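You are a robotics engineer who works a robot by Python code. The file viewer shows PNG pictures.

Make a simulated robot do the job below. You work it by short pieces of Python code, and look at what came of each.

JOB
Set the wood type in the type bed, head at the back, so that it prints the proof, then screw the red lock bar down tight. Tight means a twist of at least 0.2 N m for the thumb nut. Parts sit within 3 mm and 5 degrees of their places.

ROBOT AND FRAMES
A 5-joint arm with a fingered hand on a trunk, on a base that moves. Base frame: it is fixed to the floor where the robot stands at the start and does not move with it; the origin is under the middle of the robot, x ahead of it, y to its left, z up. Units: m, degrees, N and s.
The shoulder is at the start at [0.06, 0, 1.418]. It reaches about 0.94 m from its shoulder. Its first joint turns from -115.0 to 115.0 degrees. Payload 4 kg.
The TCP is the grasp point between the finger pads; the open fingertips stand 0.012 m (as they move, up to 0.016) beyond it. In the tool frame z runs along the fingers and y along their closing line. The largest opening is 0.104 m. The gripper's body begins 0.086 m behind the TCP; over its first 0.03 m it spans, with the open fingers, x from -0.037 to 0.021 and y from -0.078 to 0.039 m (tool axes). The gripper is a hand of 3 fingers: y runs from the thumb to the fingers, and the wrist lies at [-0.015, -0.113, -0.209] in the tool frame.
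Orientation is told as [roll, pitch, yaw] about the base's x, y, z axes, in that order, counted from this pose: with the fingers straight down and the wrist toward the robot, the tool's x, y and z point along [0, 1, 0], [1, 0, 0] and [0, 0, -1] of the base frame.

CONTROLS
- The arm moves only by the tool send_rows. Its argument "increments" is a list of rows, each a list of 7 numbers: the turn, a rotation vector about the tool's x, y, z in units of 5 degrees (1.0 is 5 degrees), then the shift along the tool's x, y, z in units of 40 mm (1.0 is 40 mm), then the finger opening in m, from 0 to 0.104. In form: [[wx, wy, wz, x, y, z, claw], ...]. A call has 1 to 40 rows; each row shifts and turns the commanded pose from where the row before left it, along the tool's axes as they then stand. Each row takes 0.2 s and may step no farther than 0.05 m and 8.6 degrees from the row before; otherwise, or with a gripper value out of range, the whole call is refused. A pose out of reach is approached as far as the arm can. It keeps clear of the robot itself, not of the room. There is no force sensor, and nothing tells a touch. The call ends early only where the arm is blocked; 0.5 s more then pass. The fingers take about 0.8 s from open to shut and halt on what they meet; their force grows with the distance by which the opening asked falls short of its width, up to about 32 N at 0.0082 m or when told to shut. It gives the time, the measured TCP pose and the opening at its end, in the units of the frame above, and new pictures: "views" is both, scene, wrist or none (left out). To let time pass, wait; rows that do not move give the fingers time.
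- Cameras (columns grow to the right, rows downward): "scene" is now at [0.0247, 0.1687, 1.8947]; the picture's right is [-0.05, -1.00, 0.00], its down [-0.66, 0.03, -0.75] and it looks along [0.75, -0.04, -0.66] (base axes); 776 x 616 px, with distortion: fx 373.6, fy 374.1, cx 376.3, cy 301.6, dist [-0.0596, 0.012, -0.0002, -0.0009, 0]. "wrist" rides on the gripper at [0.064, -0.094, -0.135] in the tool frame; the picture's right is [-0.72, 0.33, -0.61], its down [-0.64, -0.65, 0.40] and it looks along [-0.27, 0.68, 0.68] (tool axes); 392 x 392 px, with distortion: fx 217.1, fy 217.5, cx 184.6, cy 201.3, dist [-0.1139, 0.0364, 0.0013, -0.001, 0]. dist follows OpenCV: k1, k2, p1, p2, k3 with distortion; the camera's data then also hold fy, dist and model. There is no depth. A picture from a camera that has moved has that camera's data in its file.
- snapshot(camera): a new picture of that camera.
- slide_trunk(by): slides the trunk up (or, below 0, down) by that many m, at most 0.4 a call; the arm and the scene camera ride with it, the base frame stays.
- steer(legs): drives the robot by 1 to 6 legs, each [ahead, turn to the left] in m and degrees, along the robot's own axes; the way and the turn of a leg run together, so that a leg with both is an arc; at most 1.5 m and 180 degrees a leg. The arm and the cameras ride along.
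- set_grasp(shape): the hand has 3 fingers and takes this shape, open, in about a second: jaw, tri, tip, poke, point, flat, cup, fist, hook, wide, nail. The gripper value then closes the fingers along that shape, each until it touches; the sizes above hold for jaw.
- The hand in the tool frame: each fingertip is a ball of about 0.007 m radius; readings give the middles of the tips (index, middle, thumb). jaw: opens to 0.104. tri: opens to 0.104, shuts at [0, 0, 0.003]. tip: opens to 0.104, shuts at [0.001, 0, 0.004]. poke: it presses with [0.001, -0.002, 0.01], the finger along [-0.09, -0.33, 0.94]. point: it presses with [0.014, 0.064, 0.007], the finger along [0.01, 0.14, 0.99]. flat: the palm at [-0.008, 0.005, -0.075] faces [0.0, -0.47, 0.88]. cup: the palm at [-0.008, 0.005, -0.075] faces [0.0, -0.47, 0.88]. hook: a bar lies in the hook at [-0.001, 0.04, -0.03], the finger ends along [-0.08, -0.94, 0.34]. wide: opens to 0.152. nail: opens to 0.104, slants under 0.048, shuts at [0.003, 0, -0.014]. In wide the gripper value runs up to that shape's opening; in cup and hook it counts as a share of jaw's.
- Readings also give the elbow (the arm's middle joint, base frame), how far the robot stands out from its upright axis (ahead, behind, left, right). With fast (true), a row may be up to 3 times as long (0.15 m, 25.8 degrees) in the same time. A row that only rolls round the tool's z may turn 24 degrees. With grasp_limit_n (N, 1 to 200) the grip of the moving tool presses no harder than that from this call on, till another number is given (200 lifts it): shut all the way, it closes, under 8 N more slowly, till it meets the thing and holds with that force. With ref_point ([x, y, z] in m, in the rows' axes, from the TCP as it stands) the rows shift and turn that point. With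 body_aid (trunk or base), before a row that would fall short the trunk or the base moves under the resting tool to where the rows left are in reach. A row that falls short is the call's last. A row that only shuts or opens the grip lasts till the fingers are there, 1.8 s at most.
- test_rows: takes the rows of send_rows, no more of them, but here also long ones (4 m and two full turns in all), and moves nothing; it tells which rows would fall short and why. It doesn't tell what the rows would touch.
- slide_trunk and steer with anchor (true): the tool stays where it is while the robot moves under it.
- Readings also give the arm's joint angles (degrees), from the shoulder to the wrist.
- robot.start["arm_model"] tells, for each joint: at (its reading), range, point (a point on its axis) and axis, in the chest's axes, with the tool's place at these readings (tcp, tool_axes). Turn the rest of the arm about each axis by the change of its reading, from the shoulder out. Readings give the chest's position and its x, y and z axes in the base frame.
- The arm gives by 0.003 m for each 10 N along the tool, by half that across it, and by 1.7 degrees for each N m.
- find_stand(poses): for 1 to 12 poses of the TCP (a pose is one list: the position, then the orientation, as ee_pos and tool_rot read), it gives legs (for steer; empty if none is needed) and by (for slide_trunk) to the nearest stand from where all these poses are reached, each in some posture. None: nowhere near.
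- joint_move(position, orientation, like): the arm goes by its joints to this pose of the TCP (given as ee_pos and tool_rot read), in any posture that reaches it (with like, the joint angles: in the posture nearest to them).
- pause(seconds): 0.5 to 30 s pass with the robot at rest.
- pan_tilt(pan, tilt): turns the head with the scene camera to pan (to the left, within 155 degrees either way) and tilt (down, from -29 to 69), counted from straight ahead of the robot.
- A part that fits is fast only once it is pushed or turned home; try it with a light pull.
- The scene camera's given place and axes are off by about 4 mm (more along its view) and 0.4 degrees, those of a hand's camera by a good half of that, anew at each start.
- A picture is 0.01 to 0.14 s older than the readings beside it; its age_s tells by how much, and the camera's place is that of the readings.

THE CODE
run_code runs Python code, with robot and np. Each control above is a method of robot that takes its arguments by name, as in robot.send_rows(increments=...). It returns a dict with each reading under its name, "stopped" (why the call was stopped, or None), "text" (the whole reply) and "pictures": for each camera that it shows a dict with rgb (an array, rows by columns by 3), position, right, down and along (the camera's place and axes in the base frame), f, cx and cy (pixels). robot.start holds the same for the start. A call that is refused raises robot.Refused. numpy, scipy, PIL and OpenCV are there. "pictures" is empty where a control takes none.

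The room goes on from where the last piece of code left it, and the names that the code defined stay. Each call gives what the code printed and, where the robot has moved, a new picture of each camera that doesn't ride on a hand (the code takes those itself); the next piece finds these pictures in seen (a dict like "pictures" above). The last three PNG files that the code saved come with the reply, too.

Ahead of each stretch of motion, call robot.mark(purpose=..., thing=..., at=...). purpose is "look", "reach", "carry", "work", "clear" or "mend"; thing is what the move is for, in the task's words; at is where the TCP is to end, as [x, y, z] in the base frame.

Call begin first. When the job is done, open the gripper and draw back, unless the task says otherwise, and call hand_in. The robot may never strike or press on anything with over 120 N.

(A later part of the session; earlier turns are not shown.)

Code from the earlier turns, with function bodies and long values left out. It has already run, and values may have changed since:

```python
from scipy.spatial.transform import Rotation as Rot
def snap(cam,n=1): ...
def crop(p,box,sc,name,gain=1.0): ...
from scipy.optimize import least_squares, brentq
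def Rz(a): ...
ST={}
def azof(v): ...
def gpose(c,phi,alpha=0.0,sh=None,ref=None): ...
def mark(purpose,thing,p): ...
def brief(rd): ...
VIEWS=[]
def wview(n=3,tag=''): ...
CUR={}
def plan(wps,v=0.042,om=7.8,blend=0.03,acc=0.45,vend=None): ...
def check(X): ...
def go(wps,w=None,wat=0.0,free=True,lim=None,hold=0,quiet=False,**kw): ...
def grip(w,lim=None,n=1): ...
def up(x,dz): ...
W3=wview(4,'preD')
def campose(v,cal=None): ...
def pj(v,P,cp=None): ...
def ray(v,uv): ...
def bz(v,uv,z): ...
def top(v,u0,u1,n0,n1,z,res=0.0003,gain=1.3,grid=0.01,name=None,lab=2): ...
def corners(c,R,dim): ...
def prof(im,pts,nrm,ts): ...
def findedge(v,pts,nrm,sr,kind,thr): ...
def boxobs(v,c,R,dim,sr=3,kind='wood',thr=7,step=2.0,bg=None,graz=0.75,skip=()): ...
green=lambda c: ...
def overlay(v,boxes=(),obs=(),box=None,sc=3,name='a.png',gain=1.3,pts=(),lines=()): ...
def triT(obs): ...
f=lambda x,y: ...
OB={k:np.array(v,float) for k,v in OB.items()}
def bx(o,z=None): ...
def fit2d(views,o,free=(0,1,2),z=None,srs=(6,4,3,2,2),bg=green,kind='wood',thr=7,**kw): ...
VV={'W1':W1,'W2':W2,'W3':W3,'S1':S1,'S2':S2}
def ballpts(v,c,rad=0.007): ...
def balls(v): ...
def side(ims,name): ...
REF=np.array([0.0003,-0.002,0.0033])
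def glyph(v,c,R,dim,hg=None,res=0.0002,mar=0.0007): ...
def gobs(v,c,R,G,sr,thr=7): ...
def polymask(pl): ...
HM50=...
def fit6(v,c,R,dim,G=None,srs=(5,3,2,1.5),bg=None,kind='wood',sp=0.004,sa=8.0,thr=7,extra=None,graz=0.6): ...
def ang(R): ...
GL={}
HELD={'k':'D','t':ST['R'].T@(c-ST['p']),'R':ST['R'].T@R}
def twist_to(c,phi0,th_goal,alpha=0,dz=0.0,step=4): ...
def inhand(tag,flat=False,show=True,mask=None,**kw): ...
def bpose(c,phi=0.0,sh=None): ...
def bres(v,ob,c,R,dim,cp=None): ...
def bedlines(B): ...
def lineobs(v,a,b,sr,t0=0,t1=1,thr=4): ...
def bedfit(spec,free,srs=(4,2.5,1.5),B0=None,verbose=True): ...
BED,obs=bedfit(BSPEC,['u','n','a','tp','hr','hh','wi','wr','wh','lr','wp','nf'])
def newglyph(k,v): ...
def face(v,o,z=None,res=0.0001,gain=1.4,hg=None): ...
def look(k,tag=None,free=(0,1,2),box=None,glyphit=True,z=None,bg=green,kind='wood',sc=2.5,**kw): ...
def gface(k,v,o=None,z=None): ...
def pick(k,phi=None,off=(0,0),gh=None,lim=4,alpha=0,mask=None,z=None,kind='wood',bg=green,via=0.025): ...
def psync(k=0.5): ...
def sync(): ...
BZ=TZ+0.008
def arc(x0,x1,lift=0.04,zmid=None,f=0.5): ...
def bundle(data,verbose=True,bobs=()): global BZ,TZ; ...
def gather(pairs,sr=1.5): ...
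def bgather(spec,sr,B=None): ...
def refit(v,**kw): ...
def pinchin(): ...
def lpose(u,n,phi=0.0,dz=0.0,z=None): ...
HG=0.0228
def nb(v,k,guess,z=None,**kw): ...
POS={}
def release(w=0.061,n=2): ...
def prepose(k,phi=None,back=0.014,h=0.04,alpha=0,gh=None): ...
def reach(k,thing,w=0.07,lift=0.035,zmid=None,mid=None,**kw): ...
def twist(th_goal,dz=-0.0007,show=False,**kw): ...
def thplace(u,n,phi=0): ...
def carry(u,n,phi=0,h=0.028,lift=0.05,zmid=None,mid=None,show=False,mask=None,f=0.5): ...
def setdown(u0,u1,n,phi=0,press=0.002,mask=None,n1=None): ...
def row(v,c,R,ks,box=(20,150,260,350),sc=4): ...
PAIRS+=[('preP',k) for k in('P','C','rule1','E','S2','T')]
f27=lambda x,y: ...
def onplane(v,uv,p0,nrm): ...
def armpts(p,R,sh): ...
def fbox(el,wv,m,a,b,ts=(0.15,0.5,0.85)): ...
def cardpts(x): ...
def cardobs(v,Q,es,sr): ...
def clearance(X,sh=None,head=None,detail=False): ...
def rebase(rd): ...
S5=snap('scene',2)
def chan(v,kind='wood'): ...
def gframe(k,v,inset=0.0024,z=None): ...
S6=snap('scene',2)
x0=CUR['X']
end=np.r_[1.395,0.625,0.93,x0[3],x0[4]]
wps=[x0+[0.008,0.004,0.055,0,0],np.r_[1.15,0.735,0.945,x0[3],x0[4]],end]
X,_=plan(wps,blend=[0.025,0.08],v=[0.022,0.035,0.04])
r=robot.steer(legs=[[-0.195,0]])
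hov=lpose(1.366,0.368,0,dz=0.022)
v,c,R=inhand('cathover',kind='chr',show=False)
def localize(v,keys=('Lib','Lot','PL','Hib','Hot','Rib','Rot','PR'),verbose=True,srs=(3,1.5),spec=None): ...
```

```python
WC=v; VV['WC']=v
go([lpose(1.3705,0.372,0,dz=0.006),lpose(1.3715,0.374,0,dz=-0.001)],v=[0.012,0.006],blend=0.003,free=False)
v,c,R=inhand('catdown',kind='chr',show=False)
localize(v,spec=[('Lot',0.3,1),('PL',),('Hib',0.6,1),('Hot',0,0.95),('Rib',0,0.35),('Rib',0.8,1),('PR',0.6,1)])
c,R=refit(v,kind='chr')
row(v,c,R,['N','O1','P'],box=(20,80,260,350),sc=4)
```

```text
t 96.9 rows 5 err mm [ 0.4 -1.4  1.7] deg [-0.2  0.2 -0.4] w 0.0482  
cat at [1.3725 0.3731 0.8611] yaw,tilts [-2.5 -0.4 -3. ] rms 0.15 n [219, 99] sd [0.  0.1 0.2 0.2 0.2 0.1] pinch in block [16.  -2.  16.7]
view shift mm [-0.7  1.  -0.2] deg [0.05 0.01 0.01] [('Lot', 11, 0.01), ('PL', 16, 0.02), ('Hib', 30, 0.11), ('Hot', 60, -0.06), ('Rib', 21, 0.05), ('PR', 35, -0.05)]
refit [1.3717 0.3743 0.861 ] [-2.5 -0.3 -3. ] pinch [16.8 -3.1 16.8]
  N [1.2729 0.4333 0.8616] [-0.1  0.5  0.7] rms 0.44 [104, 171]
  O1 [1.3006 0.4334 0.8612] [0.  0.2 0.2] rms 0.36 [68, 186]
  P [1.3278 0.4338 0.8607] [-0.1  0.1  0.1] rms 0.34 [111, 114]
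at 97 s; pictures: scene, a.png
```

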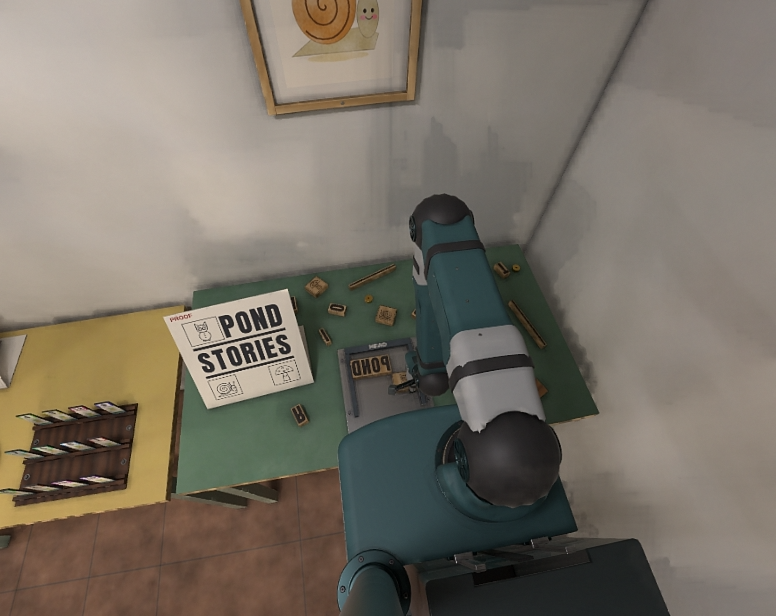

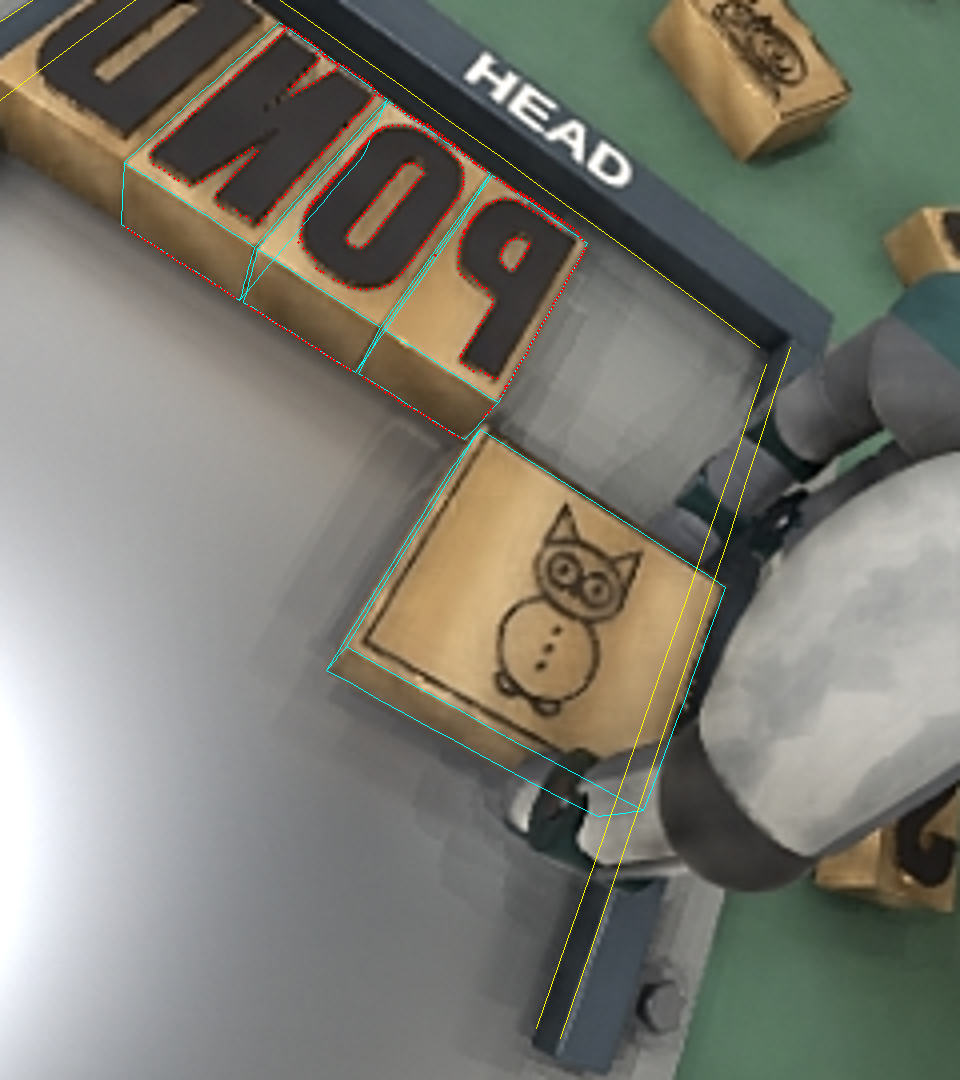

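```python
def rel(c,du=0,dn=0,dz=0,dyaw=0,dal=0):
    """commanded pose moved so that the point c (on the held part) shifts and the part turns about it"""
    cc=CUR['p']+CUR['R']@REF; off=(ST['p']+ST['R']@REF)-c; y=CUR['R'][:,1]
    return gpose(cc+(Rz(dyaw)@off-off)+[du,dn,dz],azof(y)+dyaw,-np.degrees(np.arcsin(y[2]))+dal)[0]
c=v['tp']+v['tR']@HELD['t']
w1=rel(c,0.0021,0.004,0.0012,2.3); w2=rel(c,0.0021,0.020,0.0012,2.3)
go([w1,w2],v=0.007,blend=0.002,free=False)
v,c,R=inhand('catin1',kind='chr',show=False)
localize(v,spec=[('Lot',0.3,1),('PL',),('Hib',0.65,0.9),('Hot',0,0.8),('Rib',0.8,1),('PR',0.6,1)])
c,R=refit(v,kind='chr')
row(v,c,R,['N','O1','P'],box=(20,80,260,350),sc=4)
```

```text
t 98.4 rows 6 err mm [-0.9  0.3  1.3] deg [-0.2  0.2 -0.2] w 0.0481  
cat at [1.3738 0.3945 0.8619] yaw,tilts [ 0.9 -0.5 -2.8] rms 0.16 n [202, 99] sd [0.  0.1 0.2 0.2 0.2 0.1] pinch in block [15.5 -2.  16.9]
view shift mm [ 0.1 -0.1  0.3] deg [0.01 0.01 0.  ] [('Lot', 4, -0.14), ('PL', 13, -0.07), ('Hib', 20, -0.05), ('Hot', 58, -0.05), ('Rib', 30, 0.09), ('PR', 29, -0.07)]
refit [1.3739 0.3945 0.8622] [ 0.9 -0.4 -2.8] pinch [15.4 -1.9 16.5]
  N [1.2729 0.4332 0.8617] [0.  0.5 0.8] rms 0.39 [107, 173]
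  O1 [1.3005 0.4333 0.8612] [ 0.2 -0.   0.2] rms 0.34 [73, 187]
  P [1.3278 0.4336 0.861 ] [0.8 0.  0.1] rms 0.37 [108, 113]
at 98 s; pictures: scene, a.png
```

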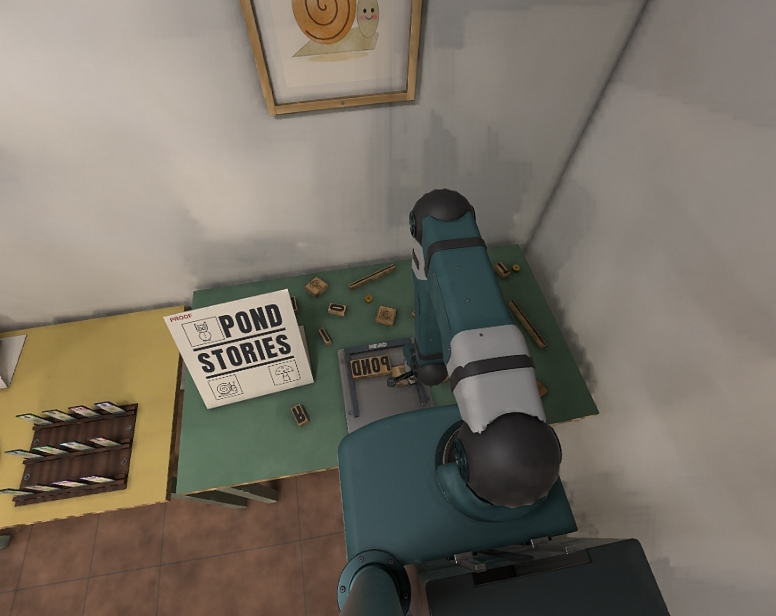

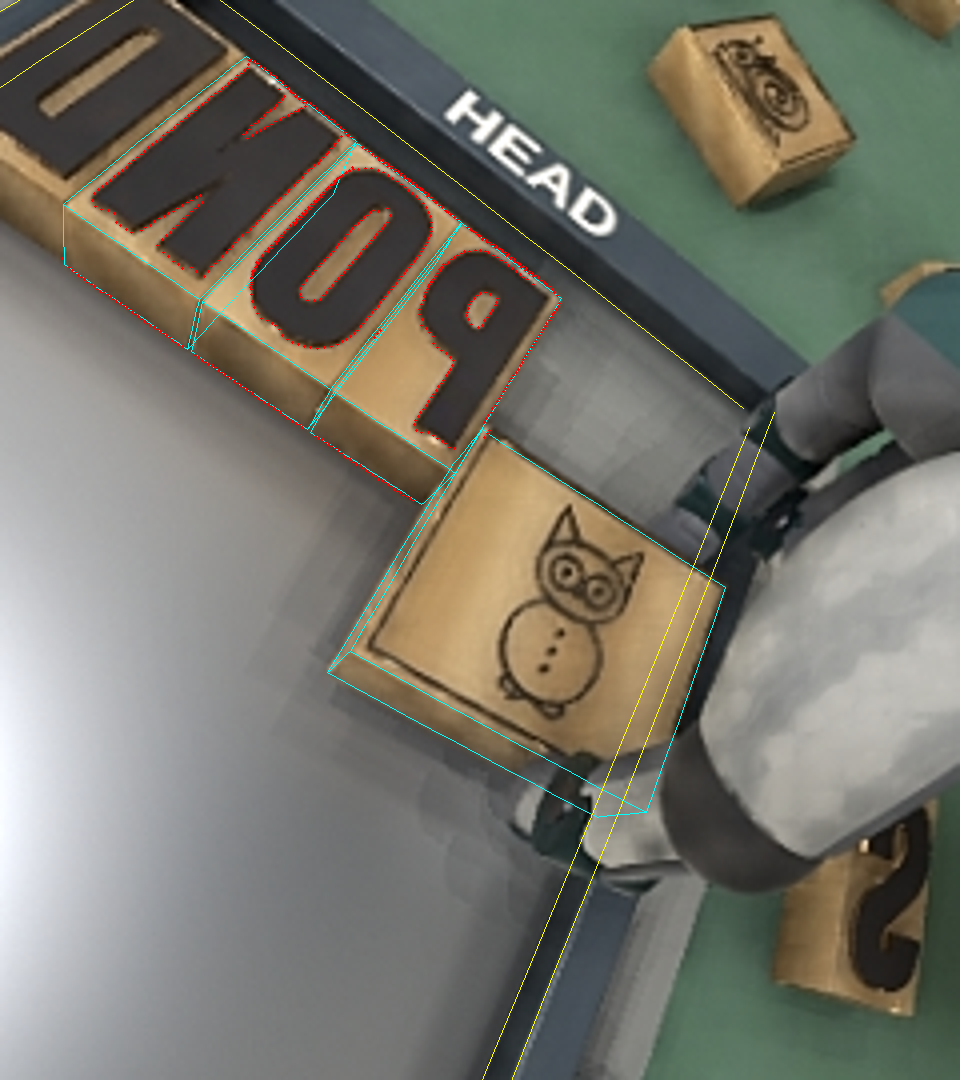

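```python
c=v['tp']+v['tR']@HELD['t']
go([rel(c,0.0,0.02,0,-0.6),rel(c,0.0,0.039,-0.0005,-0.6)],v=0.010,blend=0.002,free=False)
v,c,R=inhand('catin2',kind='chr',show=False)
row(v,c,R,['N','O1','P'],box=(20,80,260,350),sc=3)
# rule size from the views so far
PAIRS+=[('WC',k) for k in('rule1','I','O2','cut3')]
for k in('rule1','rule2'): OB[k][4]=0.009
for a in('preP','WC','WN','W3'):
    o2,obs,e=fit2d([VV[a]],OB['rule1'],free=(0,1,2,3,4),graz=0,kind='rg',srs=(3,2,2)); print(a,o2,len(obs[0]),e)
crop(VV['preP'],(0,15,60,75),9,'b.png',1.4);crop(W3,(20,115,90,175),9,'c.png',1.4)
```

```text
t 100.1 rows 7 err mm [ 0.2 -0.4  0.9] deg [ 0.1 -0.1  0.1] w 0.0488  
cat at [1.3734 0.4323 0.8621] yaw,tilts [ 1.7 -0.2  0.3] rms 0.21 n [207, 98] sd [0.  0.1 0.2 0.2 0.2 0.1] pinch in block [16.  -1.7 16.5]
  N [1.2737 0.4352 0.8617] [1.8 0.3 1.1] rms 0.38 [129, 166]
  O1 [1.3015 0.4365 0.8614] [ 2.  -0.5  0.2] rms 0.32 [76, 187]
  P [1.329  0.4379 0.8616] [ 2.6 -0.2  0.1] rms 0.29 [91, 112]
preP [ 1.3468  0.7494 19.5293  0.172   0.0134  0.0202] 167 0.1180619523087009
WC [ 1.3453  0.7464 19.7038  0.1721  0.0101  0.0202] 60 0.12209112889215268
WN [ 1.3453  0.7456 18.5329  0.1707  0.0093  0.0202] 39 0.09583346512306118
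W3 [ 1.3449  0.7466 19.6271  0.1708  0.0087  0.0202] 21 0.08449136661176081
at 100 s; pictures: scene, a.png, b.png, c.png
```

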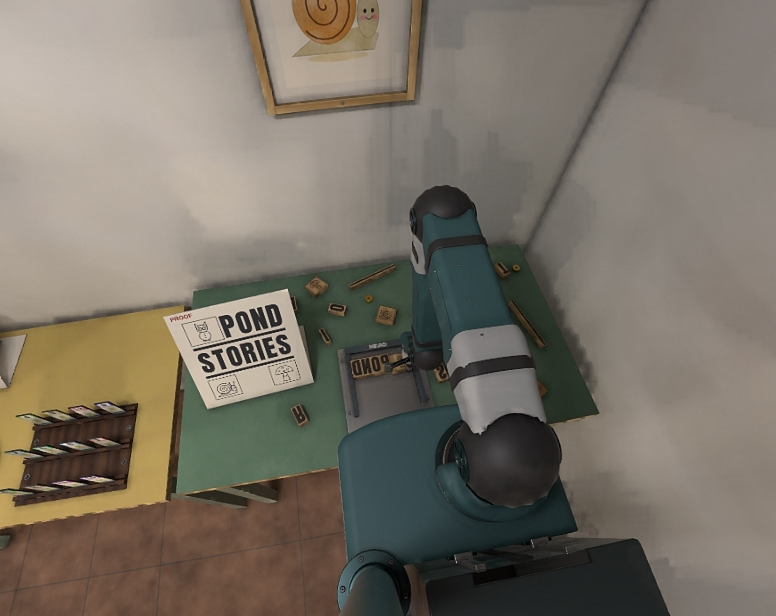

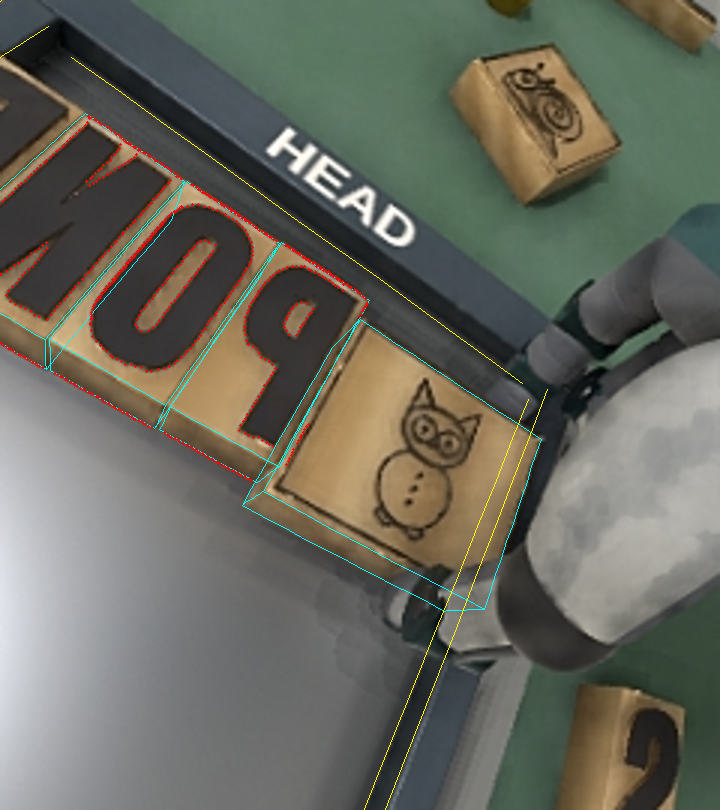

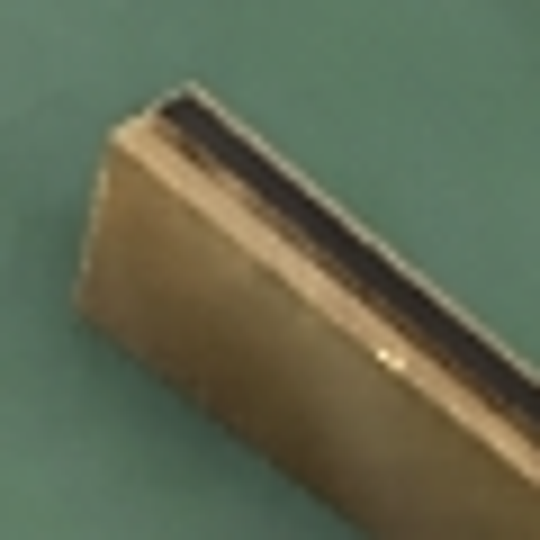

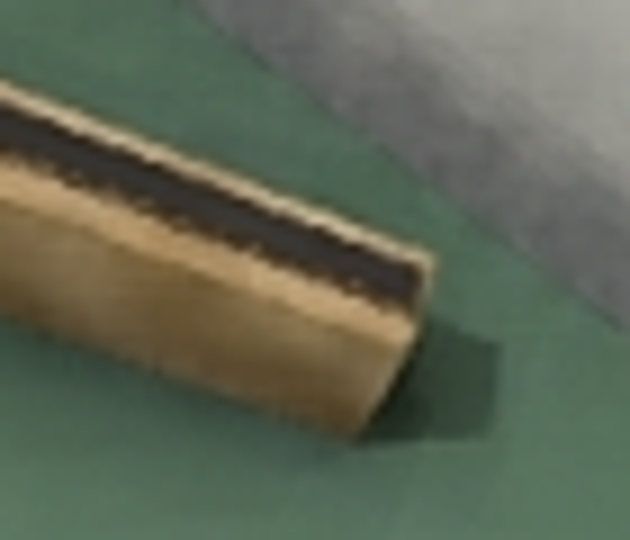

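```python
POS['cat']=np.array([1.3734,0.4323,1.7])
OB['rule1']=np.array([1.3465,0.7488,19.5,0.171,0.0127,0.0205]); OB['rule2'][3:]=OB['rule1'][3:]
mark('clear','cat picture block',up(CUR['X'],0.035)); release()
reach('rule1','rule (long strip of type)',w=0.04,back=0.02,h=0.05)
v,o2=look('rule1',free=(0,1,2,4),kind='rg')
```

```text
released 0.061
theta -12.0 {'table': 0.057, 'wall': 0.031, 'card': 0.173, 'rwall': 0.5} {'table': 0.012, 'wall': 0.012, 'card': 0.19, 'rwall': 0.544}
t 104.2 rows 11 err mm [ 3.6 -0.5  0.1] deg [-0.1 -0.2 -0.1] w 0.0405  
rule1 was [ 1.3465  0.7488 19.5   ] now [ 1.346   0.7496 19.5393  0.171   0.0131  0.0205] n 138 rms 0.17
at 104 s; pictures: scene, a.png
```

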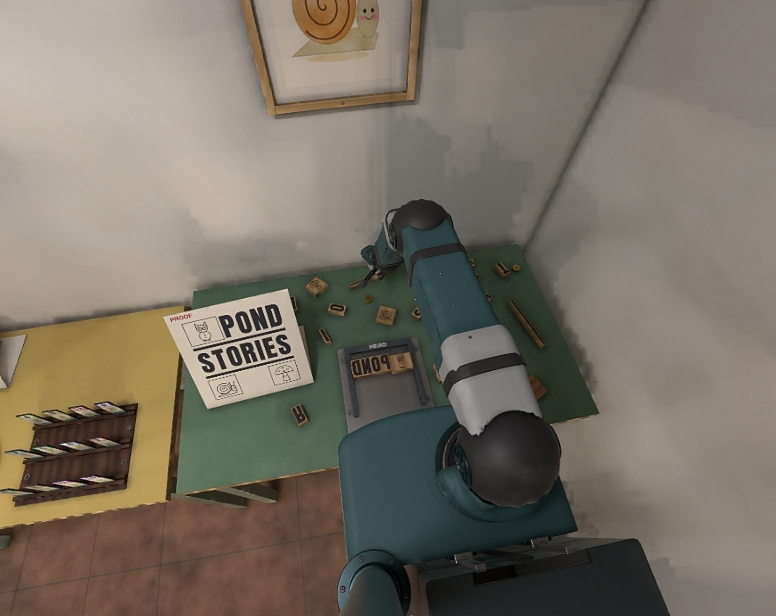

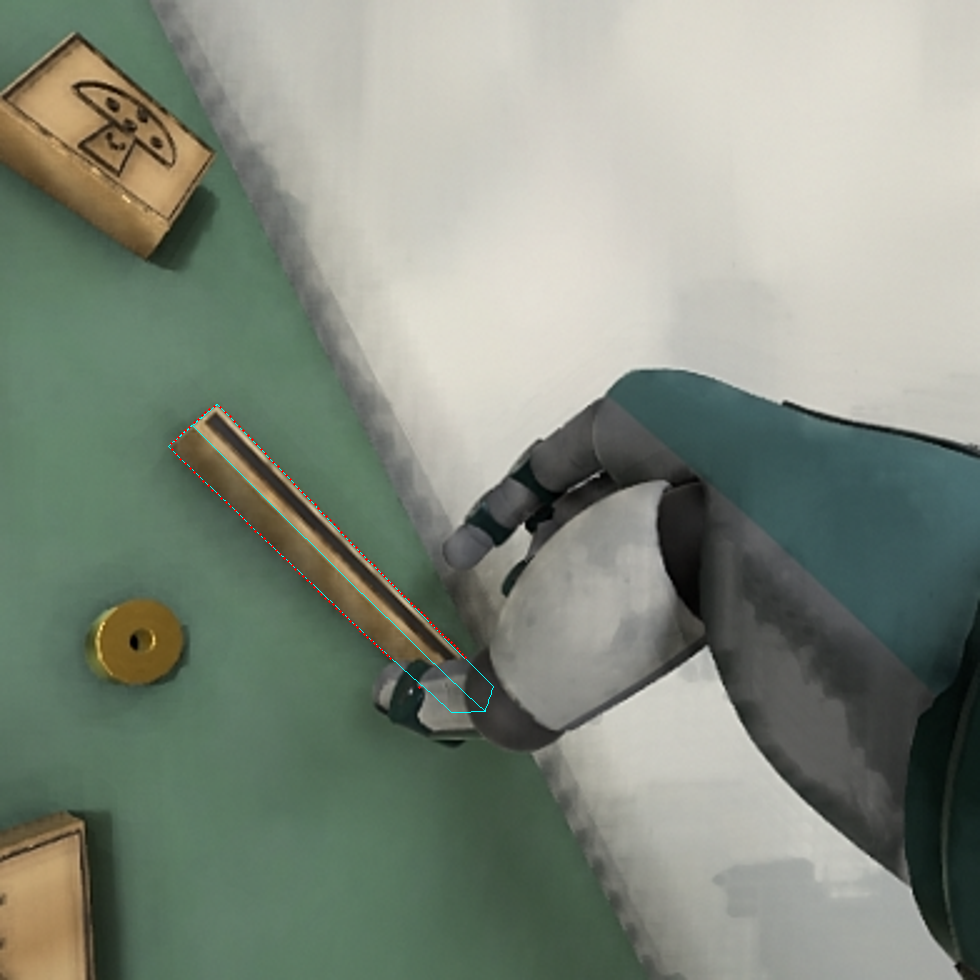

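```python
VV['prerule1']=v; OB['rule1']=o2; OB['rule1'][4]=0.0127
def gstripe(k,v,xr=(-0.08,0.03)):
    c,R,dim=bx(OB[k]); G=np.array([[x,sg*0.0024,HG,0,-sg,0] for x in np.linspace(*xr,50) for sg in(1,-1)]); ob=gobs(v,c,R,G,1.2,thr=5)
    cc,d=ray(v,ob[:,3:5]); cl=R.T@(cc-c); dl=d@R; G2=G[ob[:,7].astype(int)].copy(); G2[:,:3]=cl+dl*((HG-cl[2])/dl[:,2])[:,None]
    ys=[np.median(G2[G2[:,4]==-sg,1]) for sg in(1,-1)]; print('stripe',ys)
    GL[k]=np.array([[x,y,HG,0,-sg,0] for x in np.linspace(-0.08,0.08,70) for sg,y in zip((1,-1),ys)])
gstripe('rule1',v); GL['rule2']=GL['rule1']
HM12=polymask([(150,262),(152,245),(165,238),(186,240),(190,250),(196,235),(205,222),(190,232),(178,240),(168,232),(172,215),(195,195),(215,172),(245,145),(392,165),(392,392),(300,315),(283,260),(225,296),(205,298),(175,285)])
v,c,R=pick('rule1',mask=HM12,kind='rg',gh=0.014)
overlay(v,[(c,R,OB['rule1'][3:6])],lines=balls(v),box=(20,100,280,360),sc=4,gain=1.5)
```

```text
stripe [np.float64(0.0021155443036633623), np.float64(-0.003730865448925258)]
theta -12.0
t 105.7 rows 5 err mm [-1.7 -1.1  1.1] deg [-0.1  0.2  0. ] w 0.0405  
grip t 107.6 w 0.0081 tips [0.0014, 0.0097, 0.004] [-0.0003, -0.0142, 0.0033] dp [-1.6 -1.   0.7]
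rule1 at [1.3459 0.7482 0.8524] yaw,tilts [19.1 -3.6 -0.3] rms 0.15 n [134, 62] sd [0.1 0.3 0.4 0.4 0.2 0.2] pinch in block [-1.1 -0.2 14.7]
at 108 s; pictures: scene, a.png
```

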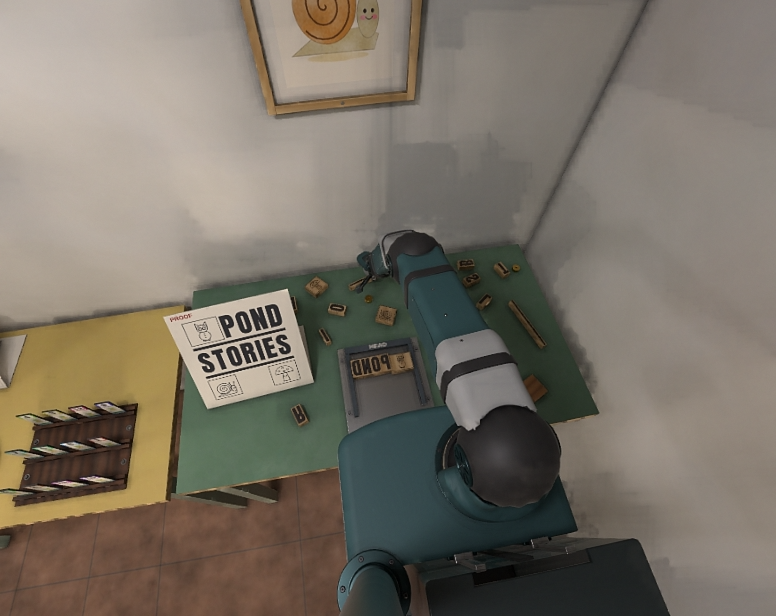

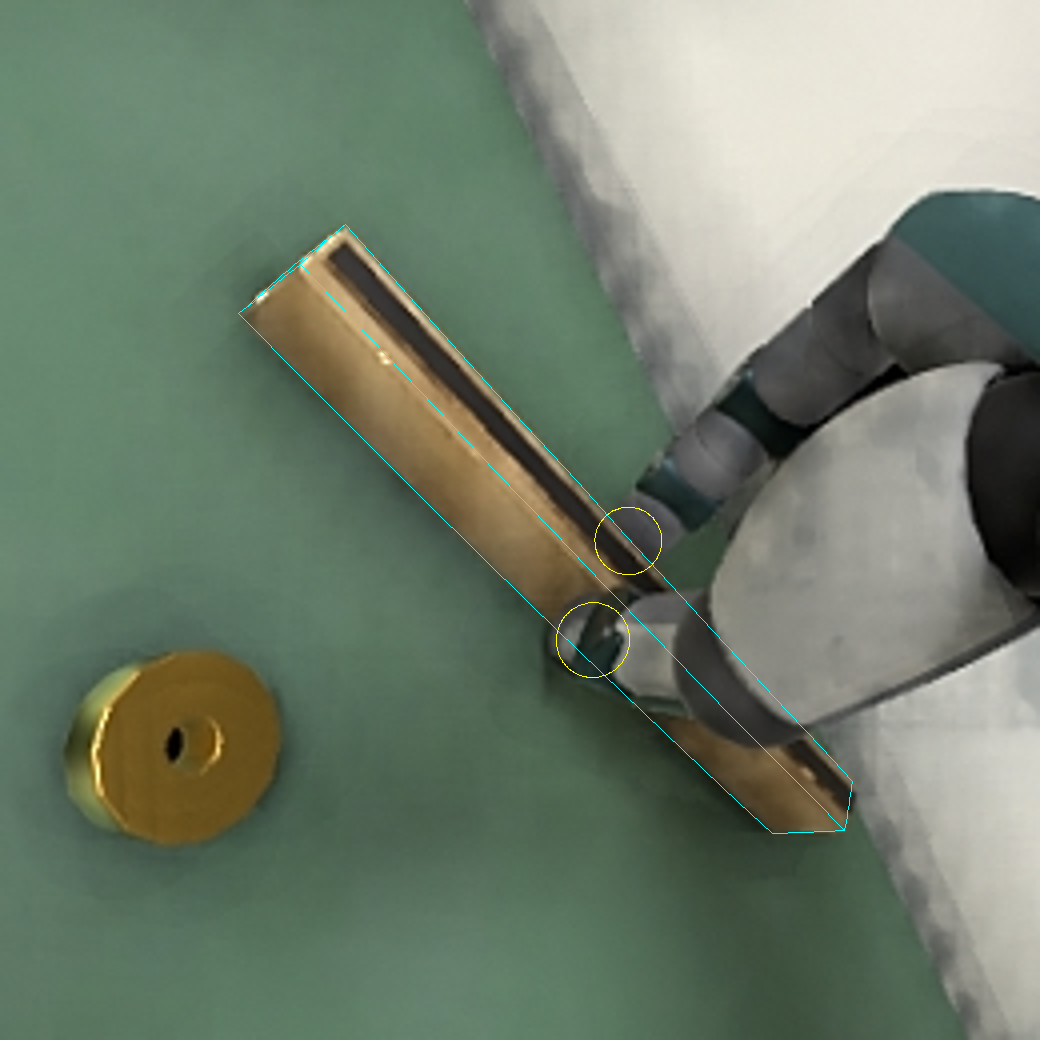

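```python
OB['rule1'][4]=OB['rule2'][4]=0.0122
mark('carry','rule (long strip of type)',[1.319,0.376,0.878])
tp_=thplace(1.319,0.375); print(tp_)
v,c,R=twist(tp_+4,dz=-0.0005,mask=HM12,kind='rg',srs=(8,5,3,2,1.5))
print(azof(ST['R'][:,1]),bpose((1.319,0.375,BZ),0)[1])
overlay(v,[(c,R,OB['rule1'][3:6])],box=(20,100,280,360),sc=3,gain=1.5)
```

```text
7.8053862143381565
twist to -13.2 {'table': 0.011, 'wall': 0.006, 'card': 0.19, 'rwall': 0.523}
t 109.9 rows 9 err mm [-0.3 -0.   1.4] deg [ 0.1  0.3 -0.1] w 0.0072  
rule1 at [1.3475 0.7471 0.8548] yaw,tilts [-5.9 -6.   0.9] rms 0.20 n [139, 68] sd [0.2 0.2 0.4 0.4 0.4 0.2] pinch in block [-2.2  1.  12.6]
-13.36635799004102 [ 0.0754 -0.0643  3.1337]
at 110 s; pictures: scene, a.png
```

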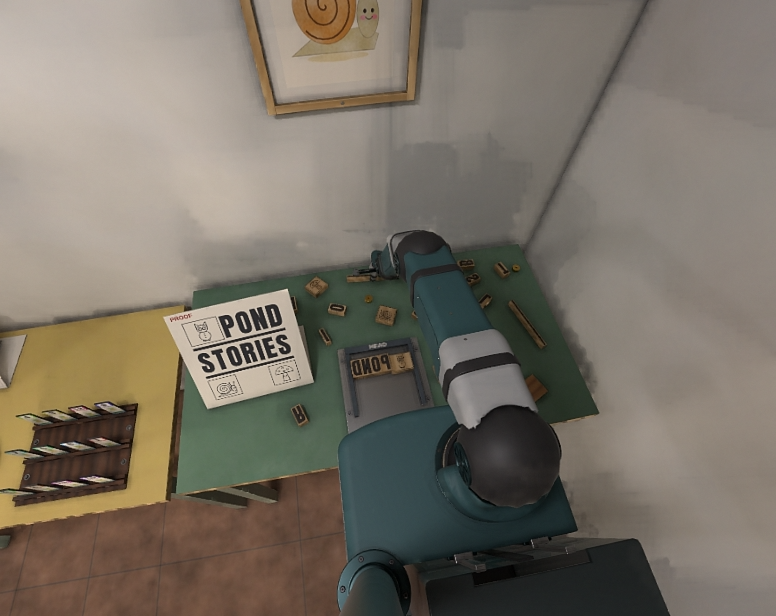

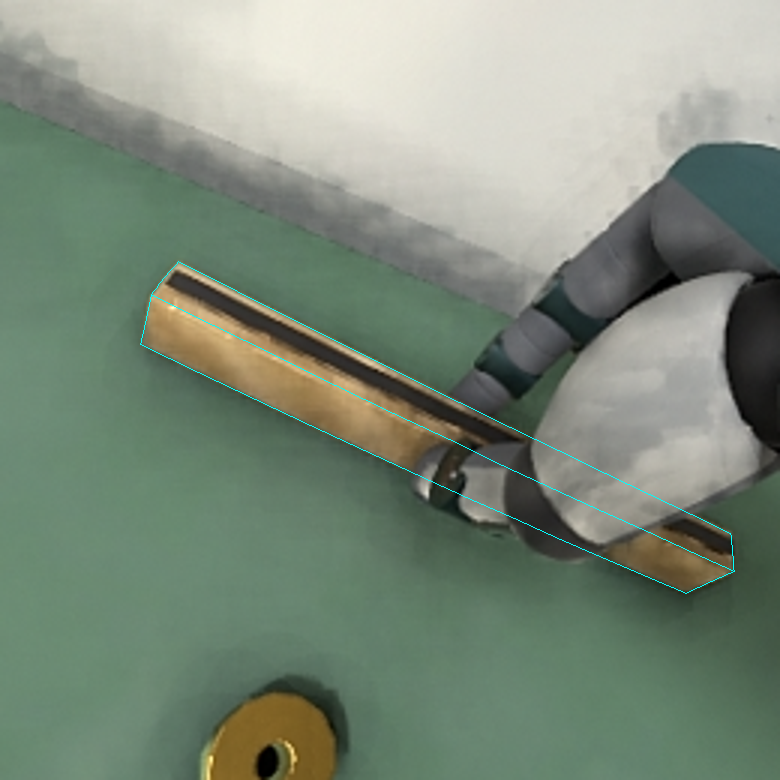

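```python
vh=[x for x in VIEWS if x['tag']=='rule1held'][0]
for kind in('wood','rg','chr'):
    o2,obs,e=fit2d([VV['preP'],VV['prerule1'],VV['WC']],OB['rule1'],free=(0,1,2,3,4,5),graz=0,kind=kind,srs=(2,2,1.5)); print(kind,o2,e)
    o3,obs,e=fit2d([vh],o2,free=(0,1,2,3,4),graz=0,kind=kind,srs=(2,2,1.5)); print('  held',o3,e)
for hg in(0.0215,0.0228,0.024):
    out=[]
    for v_ in (VV['preP'],VV['prerule1'],W3):
        c,R,dim=bx(o2); G=np.array([[x,sg*0.0026,hg,0,-sg,0] for x in np.linspace(-0.08,0.08,80) for sg in(1,-1)]); ob=gobs(v_,c,R,G,1.5,thr=5)
        cc,d=ray(v_,ob[:,3:5]); cl=R.T@(cc-c); dl=d@R; G2=G[ob[:,7].astype(int)].copy(); G2[:,:3]=cl+dl*((hg-cl[2])/dl[:,2])[:,None]
        out.append([round(float(np.median(G2[G2[:,4]==-sg,1]))*1e3,1) for sg in(1,-1)])
    print(hg,out)
```

```text
wood [ 1.3464  0.7495 19.57    0.1718  0.0122  0.0206] 0.161139817177369
  held [ 1.3459  0.7488 19.4066  0.1709  0.0125  0.0206] 0.08159892348253794
rg [ 1.3465  0.75   19.5198  0.1722  0.0143  0.0193] 0.21119613050325817
  held [ 1.3453  0.7491 19.2955  0.1704  0.0143  0.0193] 0.11855554034411013
chr [ 1.3465  0.7496 19.5879  0.1716  0.0132  0.0203] 0.20818288323746018
  held [ 1.3459  0.7491 19.4598  0.1711  0.0131  0.0203] 0.0717342917210993
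0.0215 [[2.6, -4.1], [3.1, -2.9], [3.2, -3.2]]
0.0228 [[1.1, -3.5], [2.2, -3.8], [2.2, -4.1]]
0.024 [[-0.5, -4.8], [1.4, -4.3], [1.3, -3.6]]
at 110 s; pictures: none, as the robot has not moved
```

```python
for k in('rule1','rule2'):
    OB[k][3:]=[0.171,0.0124,0.0206]; GL[k]=np.array([[x,sg*0.003,0.0215,0,-sg,0] for x in np.linspace(-0.08,0.08,70) for sg in(1,-1)])
c,R=refit(v,bg=green)
def lpose(u,n,phi=0.0,dz=0.0,z=None,al=None):
    z=BZ if z is None else z; y=HELD['R'].T@np.array([0,1,0.]); al=-np.degrees(np.arcsin(y[2])) if al is None else al
    return gpose(np.array([u,n,z+dz])+Rz(phi)@pinchin(),phi+azof(y),al)[0]
hov=lpose(1.319,0.374,2.0,dz=0.032,al=0); wps=arc(CUR['X'],hov,0.055); X,_=plan(wps,blend=[0.025,0.1]); print(clearance(X))
go(wps,blend=[0.025,0.1])
v,c,R=inhand('rule1hover',kind='chr',mask=HM12,show=False,srs=(10,7,5,3,2,1.5))
overlay(v,[(c,R,OB['rule1'][3:6])],lines=[bedlines(BED)[k] for k in('Lit','Lot','Hib','Rib','Rit')],sc=2.7,gain=1.4); print(azof(ST['R'][:,1]))
```

```text
refit [1.3468 0.7487 0.8524] [-7.4 -6.5 -1.5] pinch [-0.8 -1.  14.9]
{'table': 0.02, 'wall': 0.009, 'card': 0.156, 'rwall': 0.523}
t 112.8 rows 13 err mm [-0.4 -1.6  1.5] deg [ 0.   0.2 -0.2] w 0.0072  
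rule1 at [1.3181 0.371  0.8956] yaw,tilts [-3.3 20.7  8.1] rms 0.19 n [117, 1] sd [0.4 0.6 0.7 0.6 0.8 0.3] pinch in block [-2.2  5.3 12.6]
-4.366357990041024
at 113 s; pictures: scene, a.png
```

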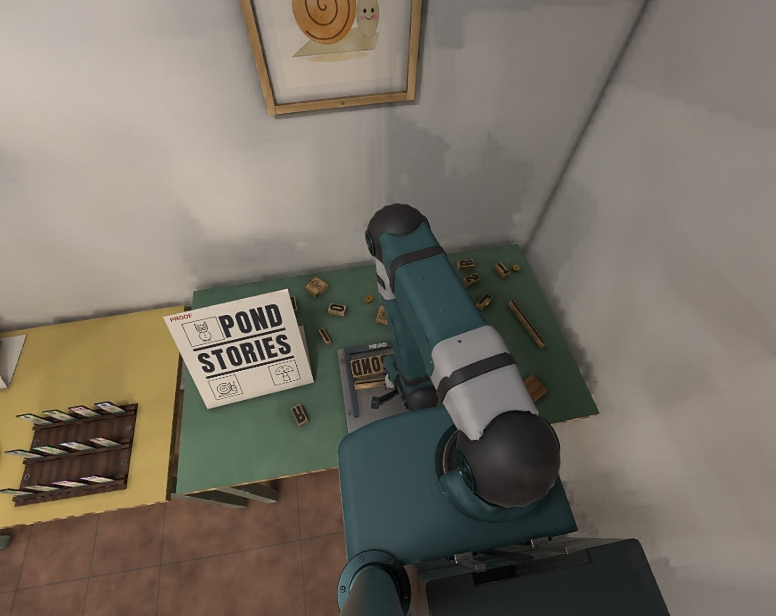

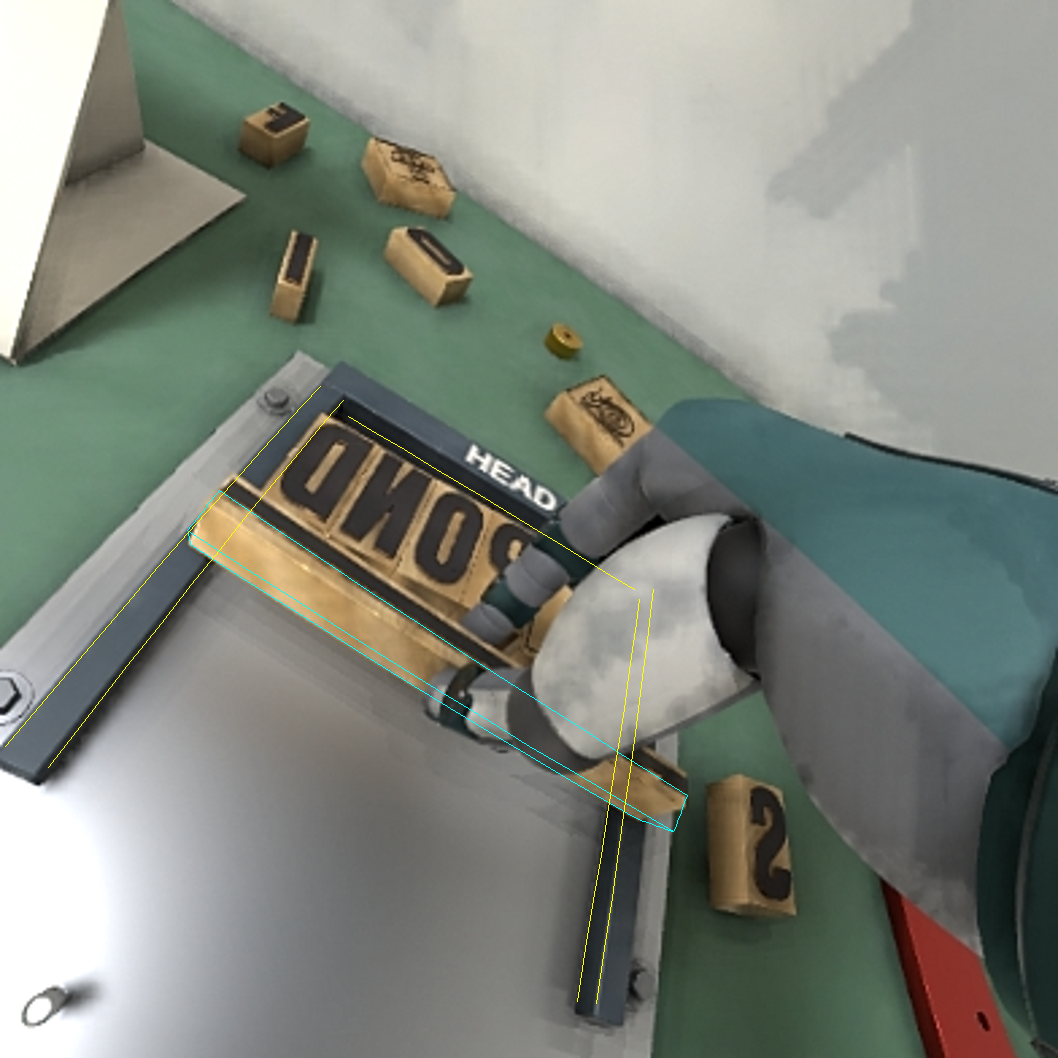

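```python
def seed(v,k,pts,c,R):
    dim=OB[k][3:6]; m=np.array([0,0,0.014]); L=np.array([p[0] for p in pts])*dim*[.5,.5,1]; uv=np.array([p[1] for p in pts])
    def pose(x): R2=R@Rot.from_rotvec(np.radians(x[3:])).as_matrix(); return c+R@(m+x[:3]/1e3)-R2@m,R2
    so=least_squares(lambda x:np.r_[(pj(v,pose(x)[0]+L@pose(x)[1].T)-uv).ravel(),x/np.array([3,1.5,2,4,10,10])],np.zeros(6)); print('seed res',so.fun[:-6].round(1)); return pose(so.x)
def sethand(v,c,R): HELD['t']=v['tR'].T@(c-v['tp']);HELD['R']=v['tR'].T@R
R0=Rz(-4); c0=ST['p']+ST['R']@REF-np.array([0,0,0.0145])
c,R=seed(v,'rule1',[((-1,-1,0),f27(190,541)),((-1,1,1),f27(238,476)),((1,-1,0),f27(652,825)),((1,-1,1),f27(688,812))],c0,R0); print(c,ang(R))
sethand(v,c,R); localize(v,spec=[('Lot',0.55,1),('PL',),('Hot',0,0.6),('Rib',0.7,1),('Rot',0.7,1),('PR',0.6,1),('Lib',0.6,1)])
c,R=refit(v,kind='chr',srs=(2,1.5,1.5),sp=0.002,sa=3)
overlay(v,[(c,R,OB['rule1'][3:6])],lines=[bedlines(BED)[k] for k in('Lit','Lot','Hib','Rib','Rit')],box=(40,130,280,330),sc=4.5,gain=1.4)
```

```text
seed res [ 1.3  0.7 -1.2 -0.7 -1.8 -0.   1.5  0.1]
[1.3176 0.3709 0.8951] [-2.5559 -2.8308  3.684 ]
view shift mm [ 0.5  0.8 -0.5] deg [ 0.03 -0.04 -0.06] [('Lot', 50, 0.1), ('PL', 40, 0.26), ('Hot', 47, -0.04), ('Rib', 30, -0.03), ('Rot', 30, 0.02), ('PR', 28, -0.07), ('Lib', 32, -0.42)]
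refit [1.3183 0.3707 0.8952] [ 0.1 -5.9  7.2] pinch [-2.4 -0.7 14. ]
at 113 s; pictures: a.png
```

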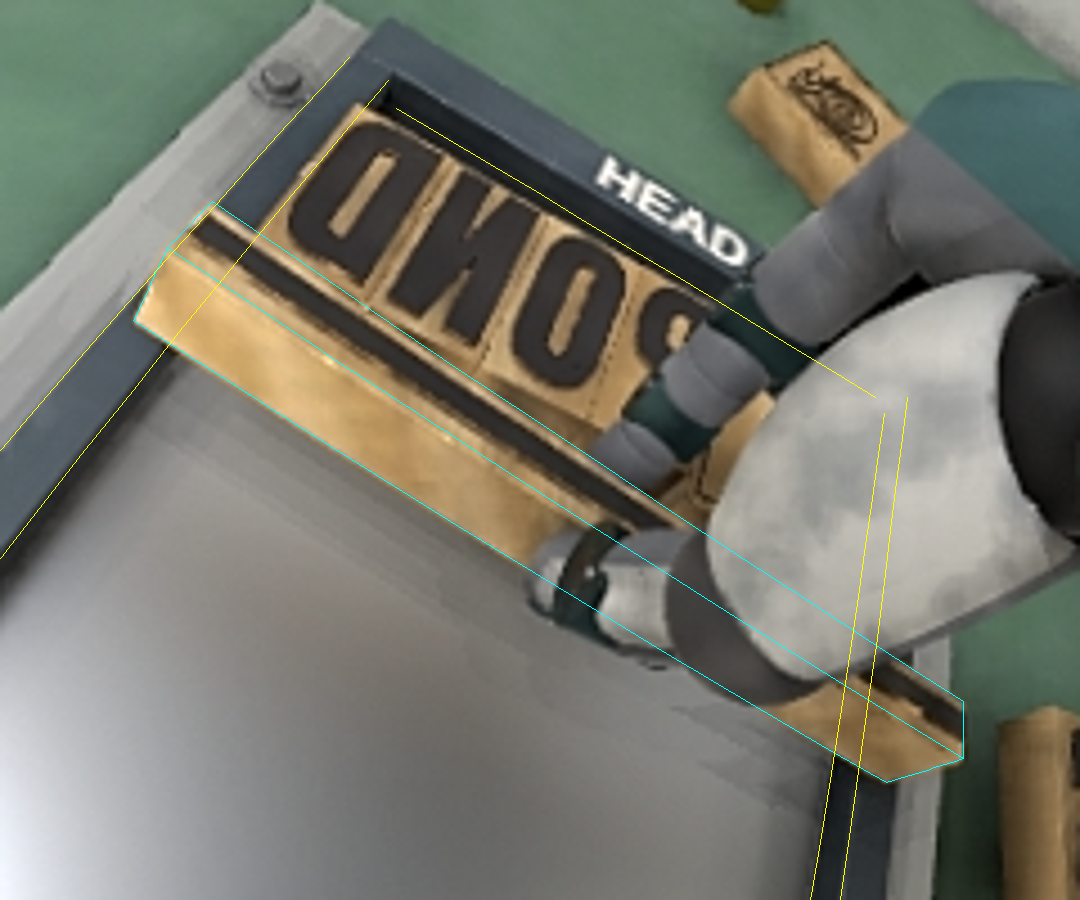

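```python
c=v['tp']+v['tR']@HELD['t']
A_=rel(c,-0.002,0.0,-0.012,0,-3);B_=rel(c,-0.002,0.0,-0.0235,0,-4);C_=rel(c,0.0002,0.0,-0.026,0,-4)
go([A_,B_,C_],v=[0.012,0.008,0.004],blend=0.002,free=False)
RS=[('Lot',0.65,1),('PL',),('Hot',0,0.6),('Rib',0.75,1),('Rot',0.75,1),('PR',0.7,1)]
v=wview(3,'rule1a'); v['mask']=HM12; localize(v,spec=RS)
c,R=refit(v,kind='chr',srs=(4,3,2,1.5),sp=0.002,sa=3)
def ends(c,R,dim): print('ends bottom',(c+R@[-dim[0]/2,0,0]).round(4),(c+R@[dim[0]/2,0,0]).round(4),'rails',round(BED['u']-BED['wi']/2,4),round(BED['u']+BED['wi']/2,4),'plate',round(BZ,4))
ends(c,R,OB['rule1'][3:])
overlay(v,[(c,R,OB['rule1'][3:6])],lines=[bedlines(BED)[k] for k in('Lit','Lot','Hib','Rib','Rit')],box=(40,130,280,330),sc=4.5,gain=1.4)
```

```text
t 114.4 rows 6 err mm [-1.3 -0.9 -0.8] deg [-0.4  0.2 -0. ] w 0.0069  
view shift mm [-0.2  1.4  0. ] deg [ 0.1 -0.  -0. ] [('Lot', 39, -0.05), ('PL', 38, 0.12), ('Hot', 57, 0.0), ('Rib', 30, -0.08), ('Rot', 28, 0.05), ('PR', 13, -0.02)]
refit [1.3172 0.3723 0.8679] [0.9 0.5 4.4] pinch [-1.4 -0.9 13.9]
ends bottom [1.232  0.3709 0.8745] [1.4025 0.3737 0.8614] rails 1.2323 1.4054 plate 0.861
at 114 s; pictures: scene, a.png
```

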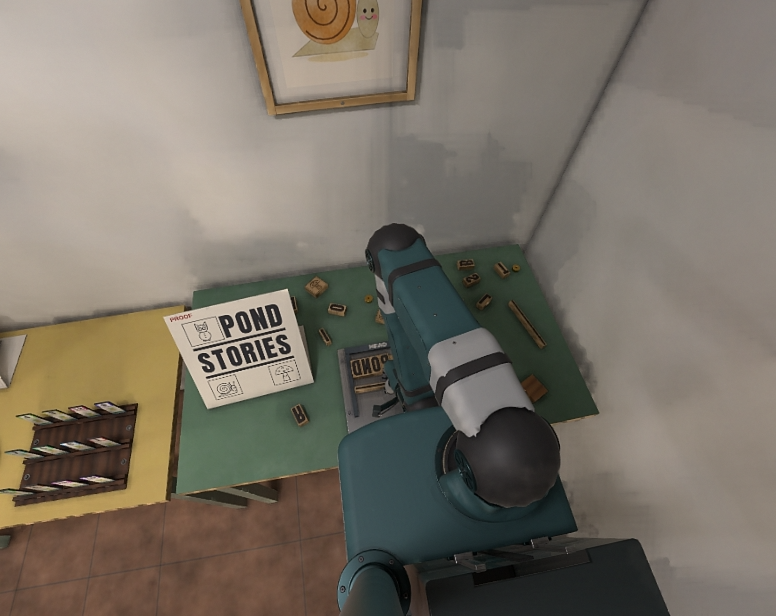

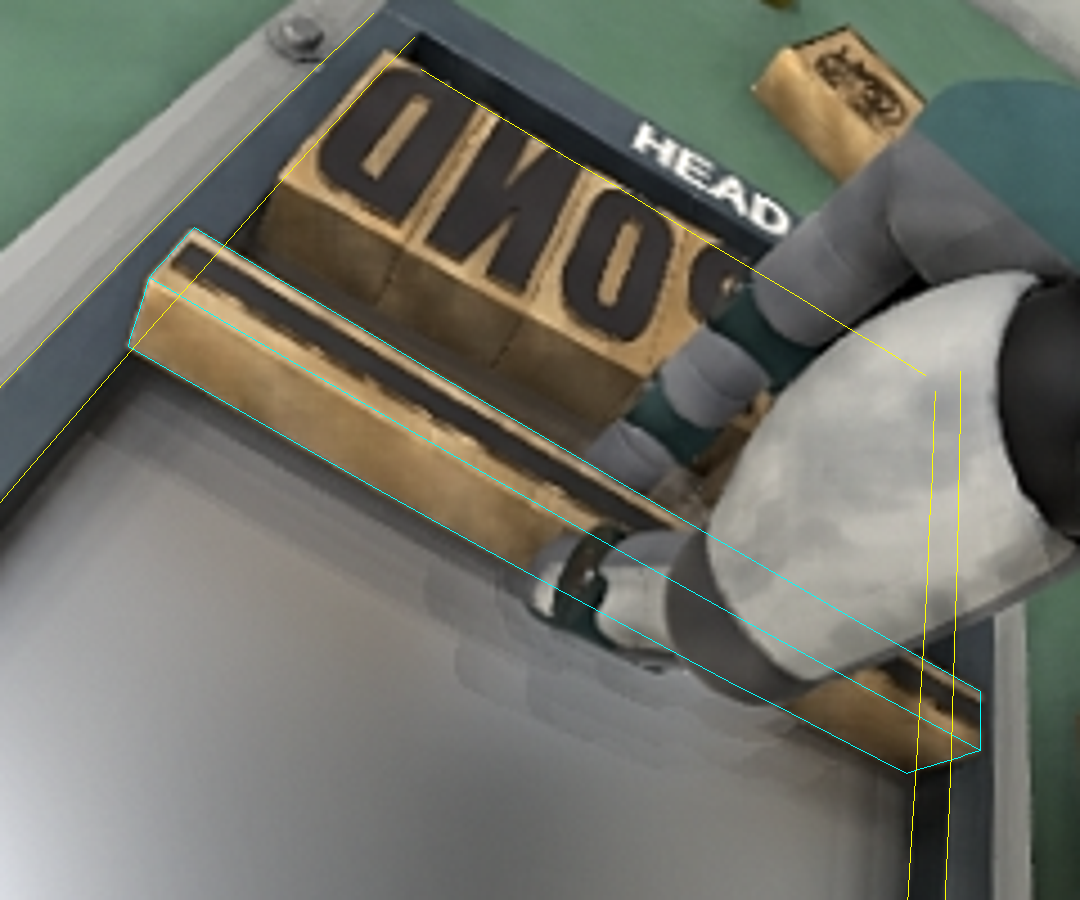

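```python
c=v['tp']+v['tR']@HELD['t']
go([rel(c,0.002,0,-0.0003,-0.5),rel(c,0.0015,0,-0.0078,-0.5)],v=0.004,blend=0.0004,free=False)
v=wview(3,'rule1b'); v['mask']=HM12; localize(v,spec=RS)
R=Rz(0.4); sethand(v,v['tp']+v['tR']@REF-R@pinchin(),R)
c,R=refit(v,kind='chr',srs=(4,3,2,1.5),sp=0.002,sa=3); ends(c,R,OB['rule1'][3:])
overlay(v,[(c,R,OB['rule1'][3:6])],lines=[bedlines(BED)[k] for k in('Lit','Lot','Hib','Rib','Rit')],box=(40,130,280,330),sc=4.5,gain=1.4)
```

```text
t 115.7 rows 5 err mm [-0.5  1.  -0.6] deg [-0.2  0.1 -0.1] w 0.0065  
view shift mm [-0.7  0.4  0.5] deg [ 0.04 -0.03  0.04] [('Lot', 37, -0.07), ('PL', 37, 0.08), ('Hot', 58, -0.11), ('Rib', 30, -0.01), ('Rot', 29, 0.01), ('PR', 14, 0.08)]
refit [1.319  0.3727 0.8618] [ 0.  -0.1  0.3] pinch [ 0.2  0.5 12.5]
ends bottom [1.2335 0.3727 0.8622] [1.4045 0.3728 0.8614] rails 1.2323 1.4054 plate 0.861
at 116 s; pictures: scene, a.png
```

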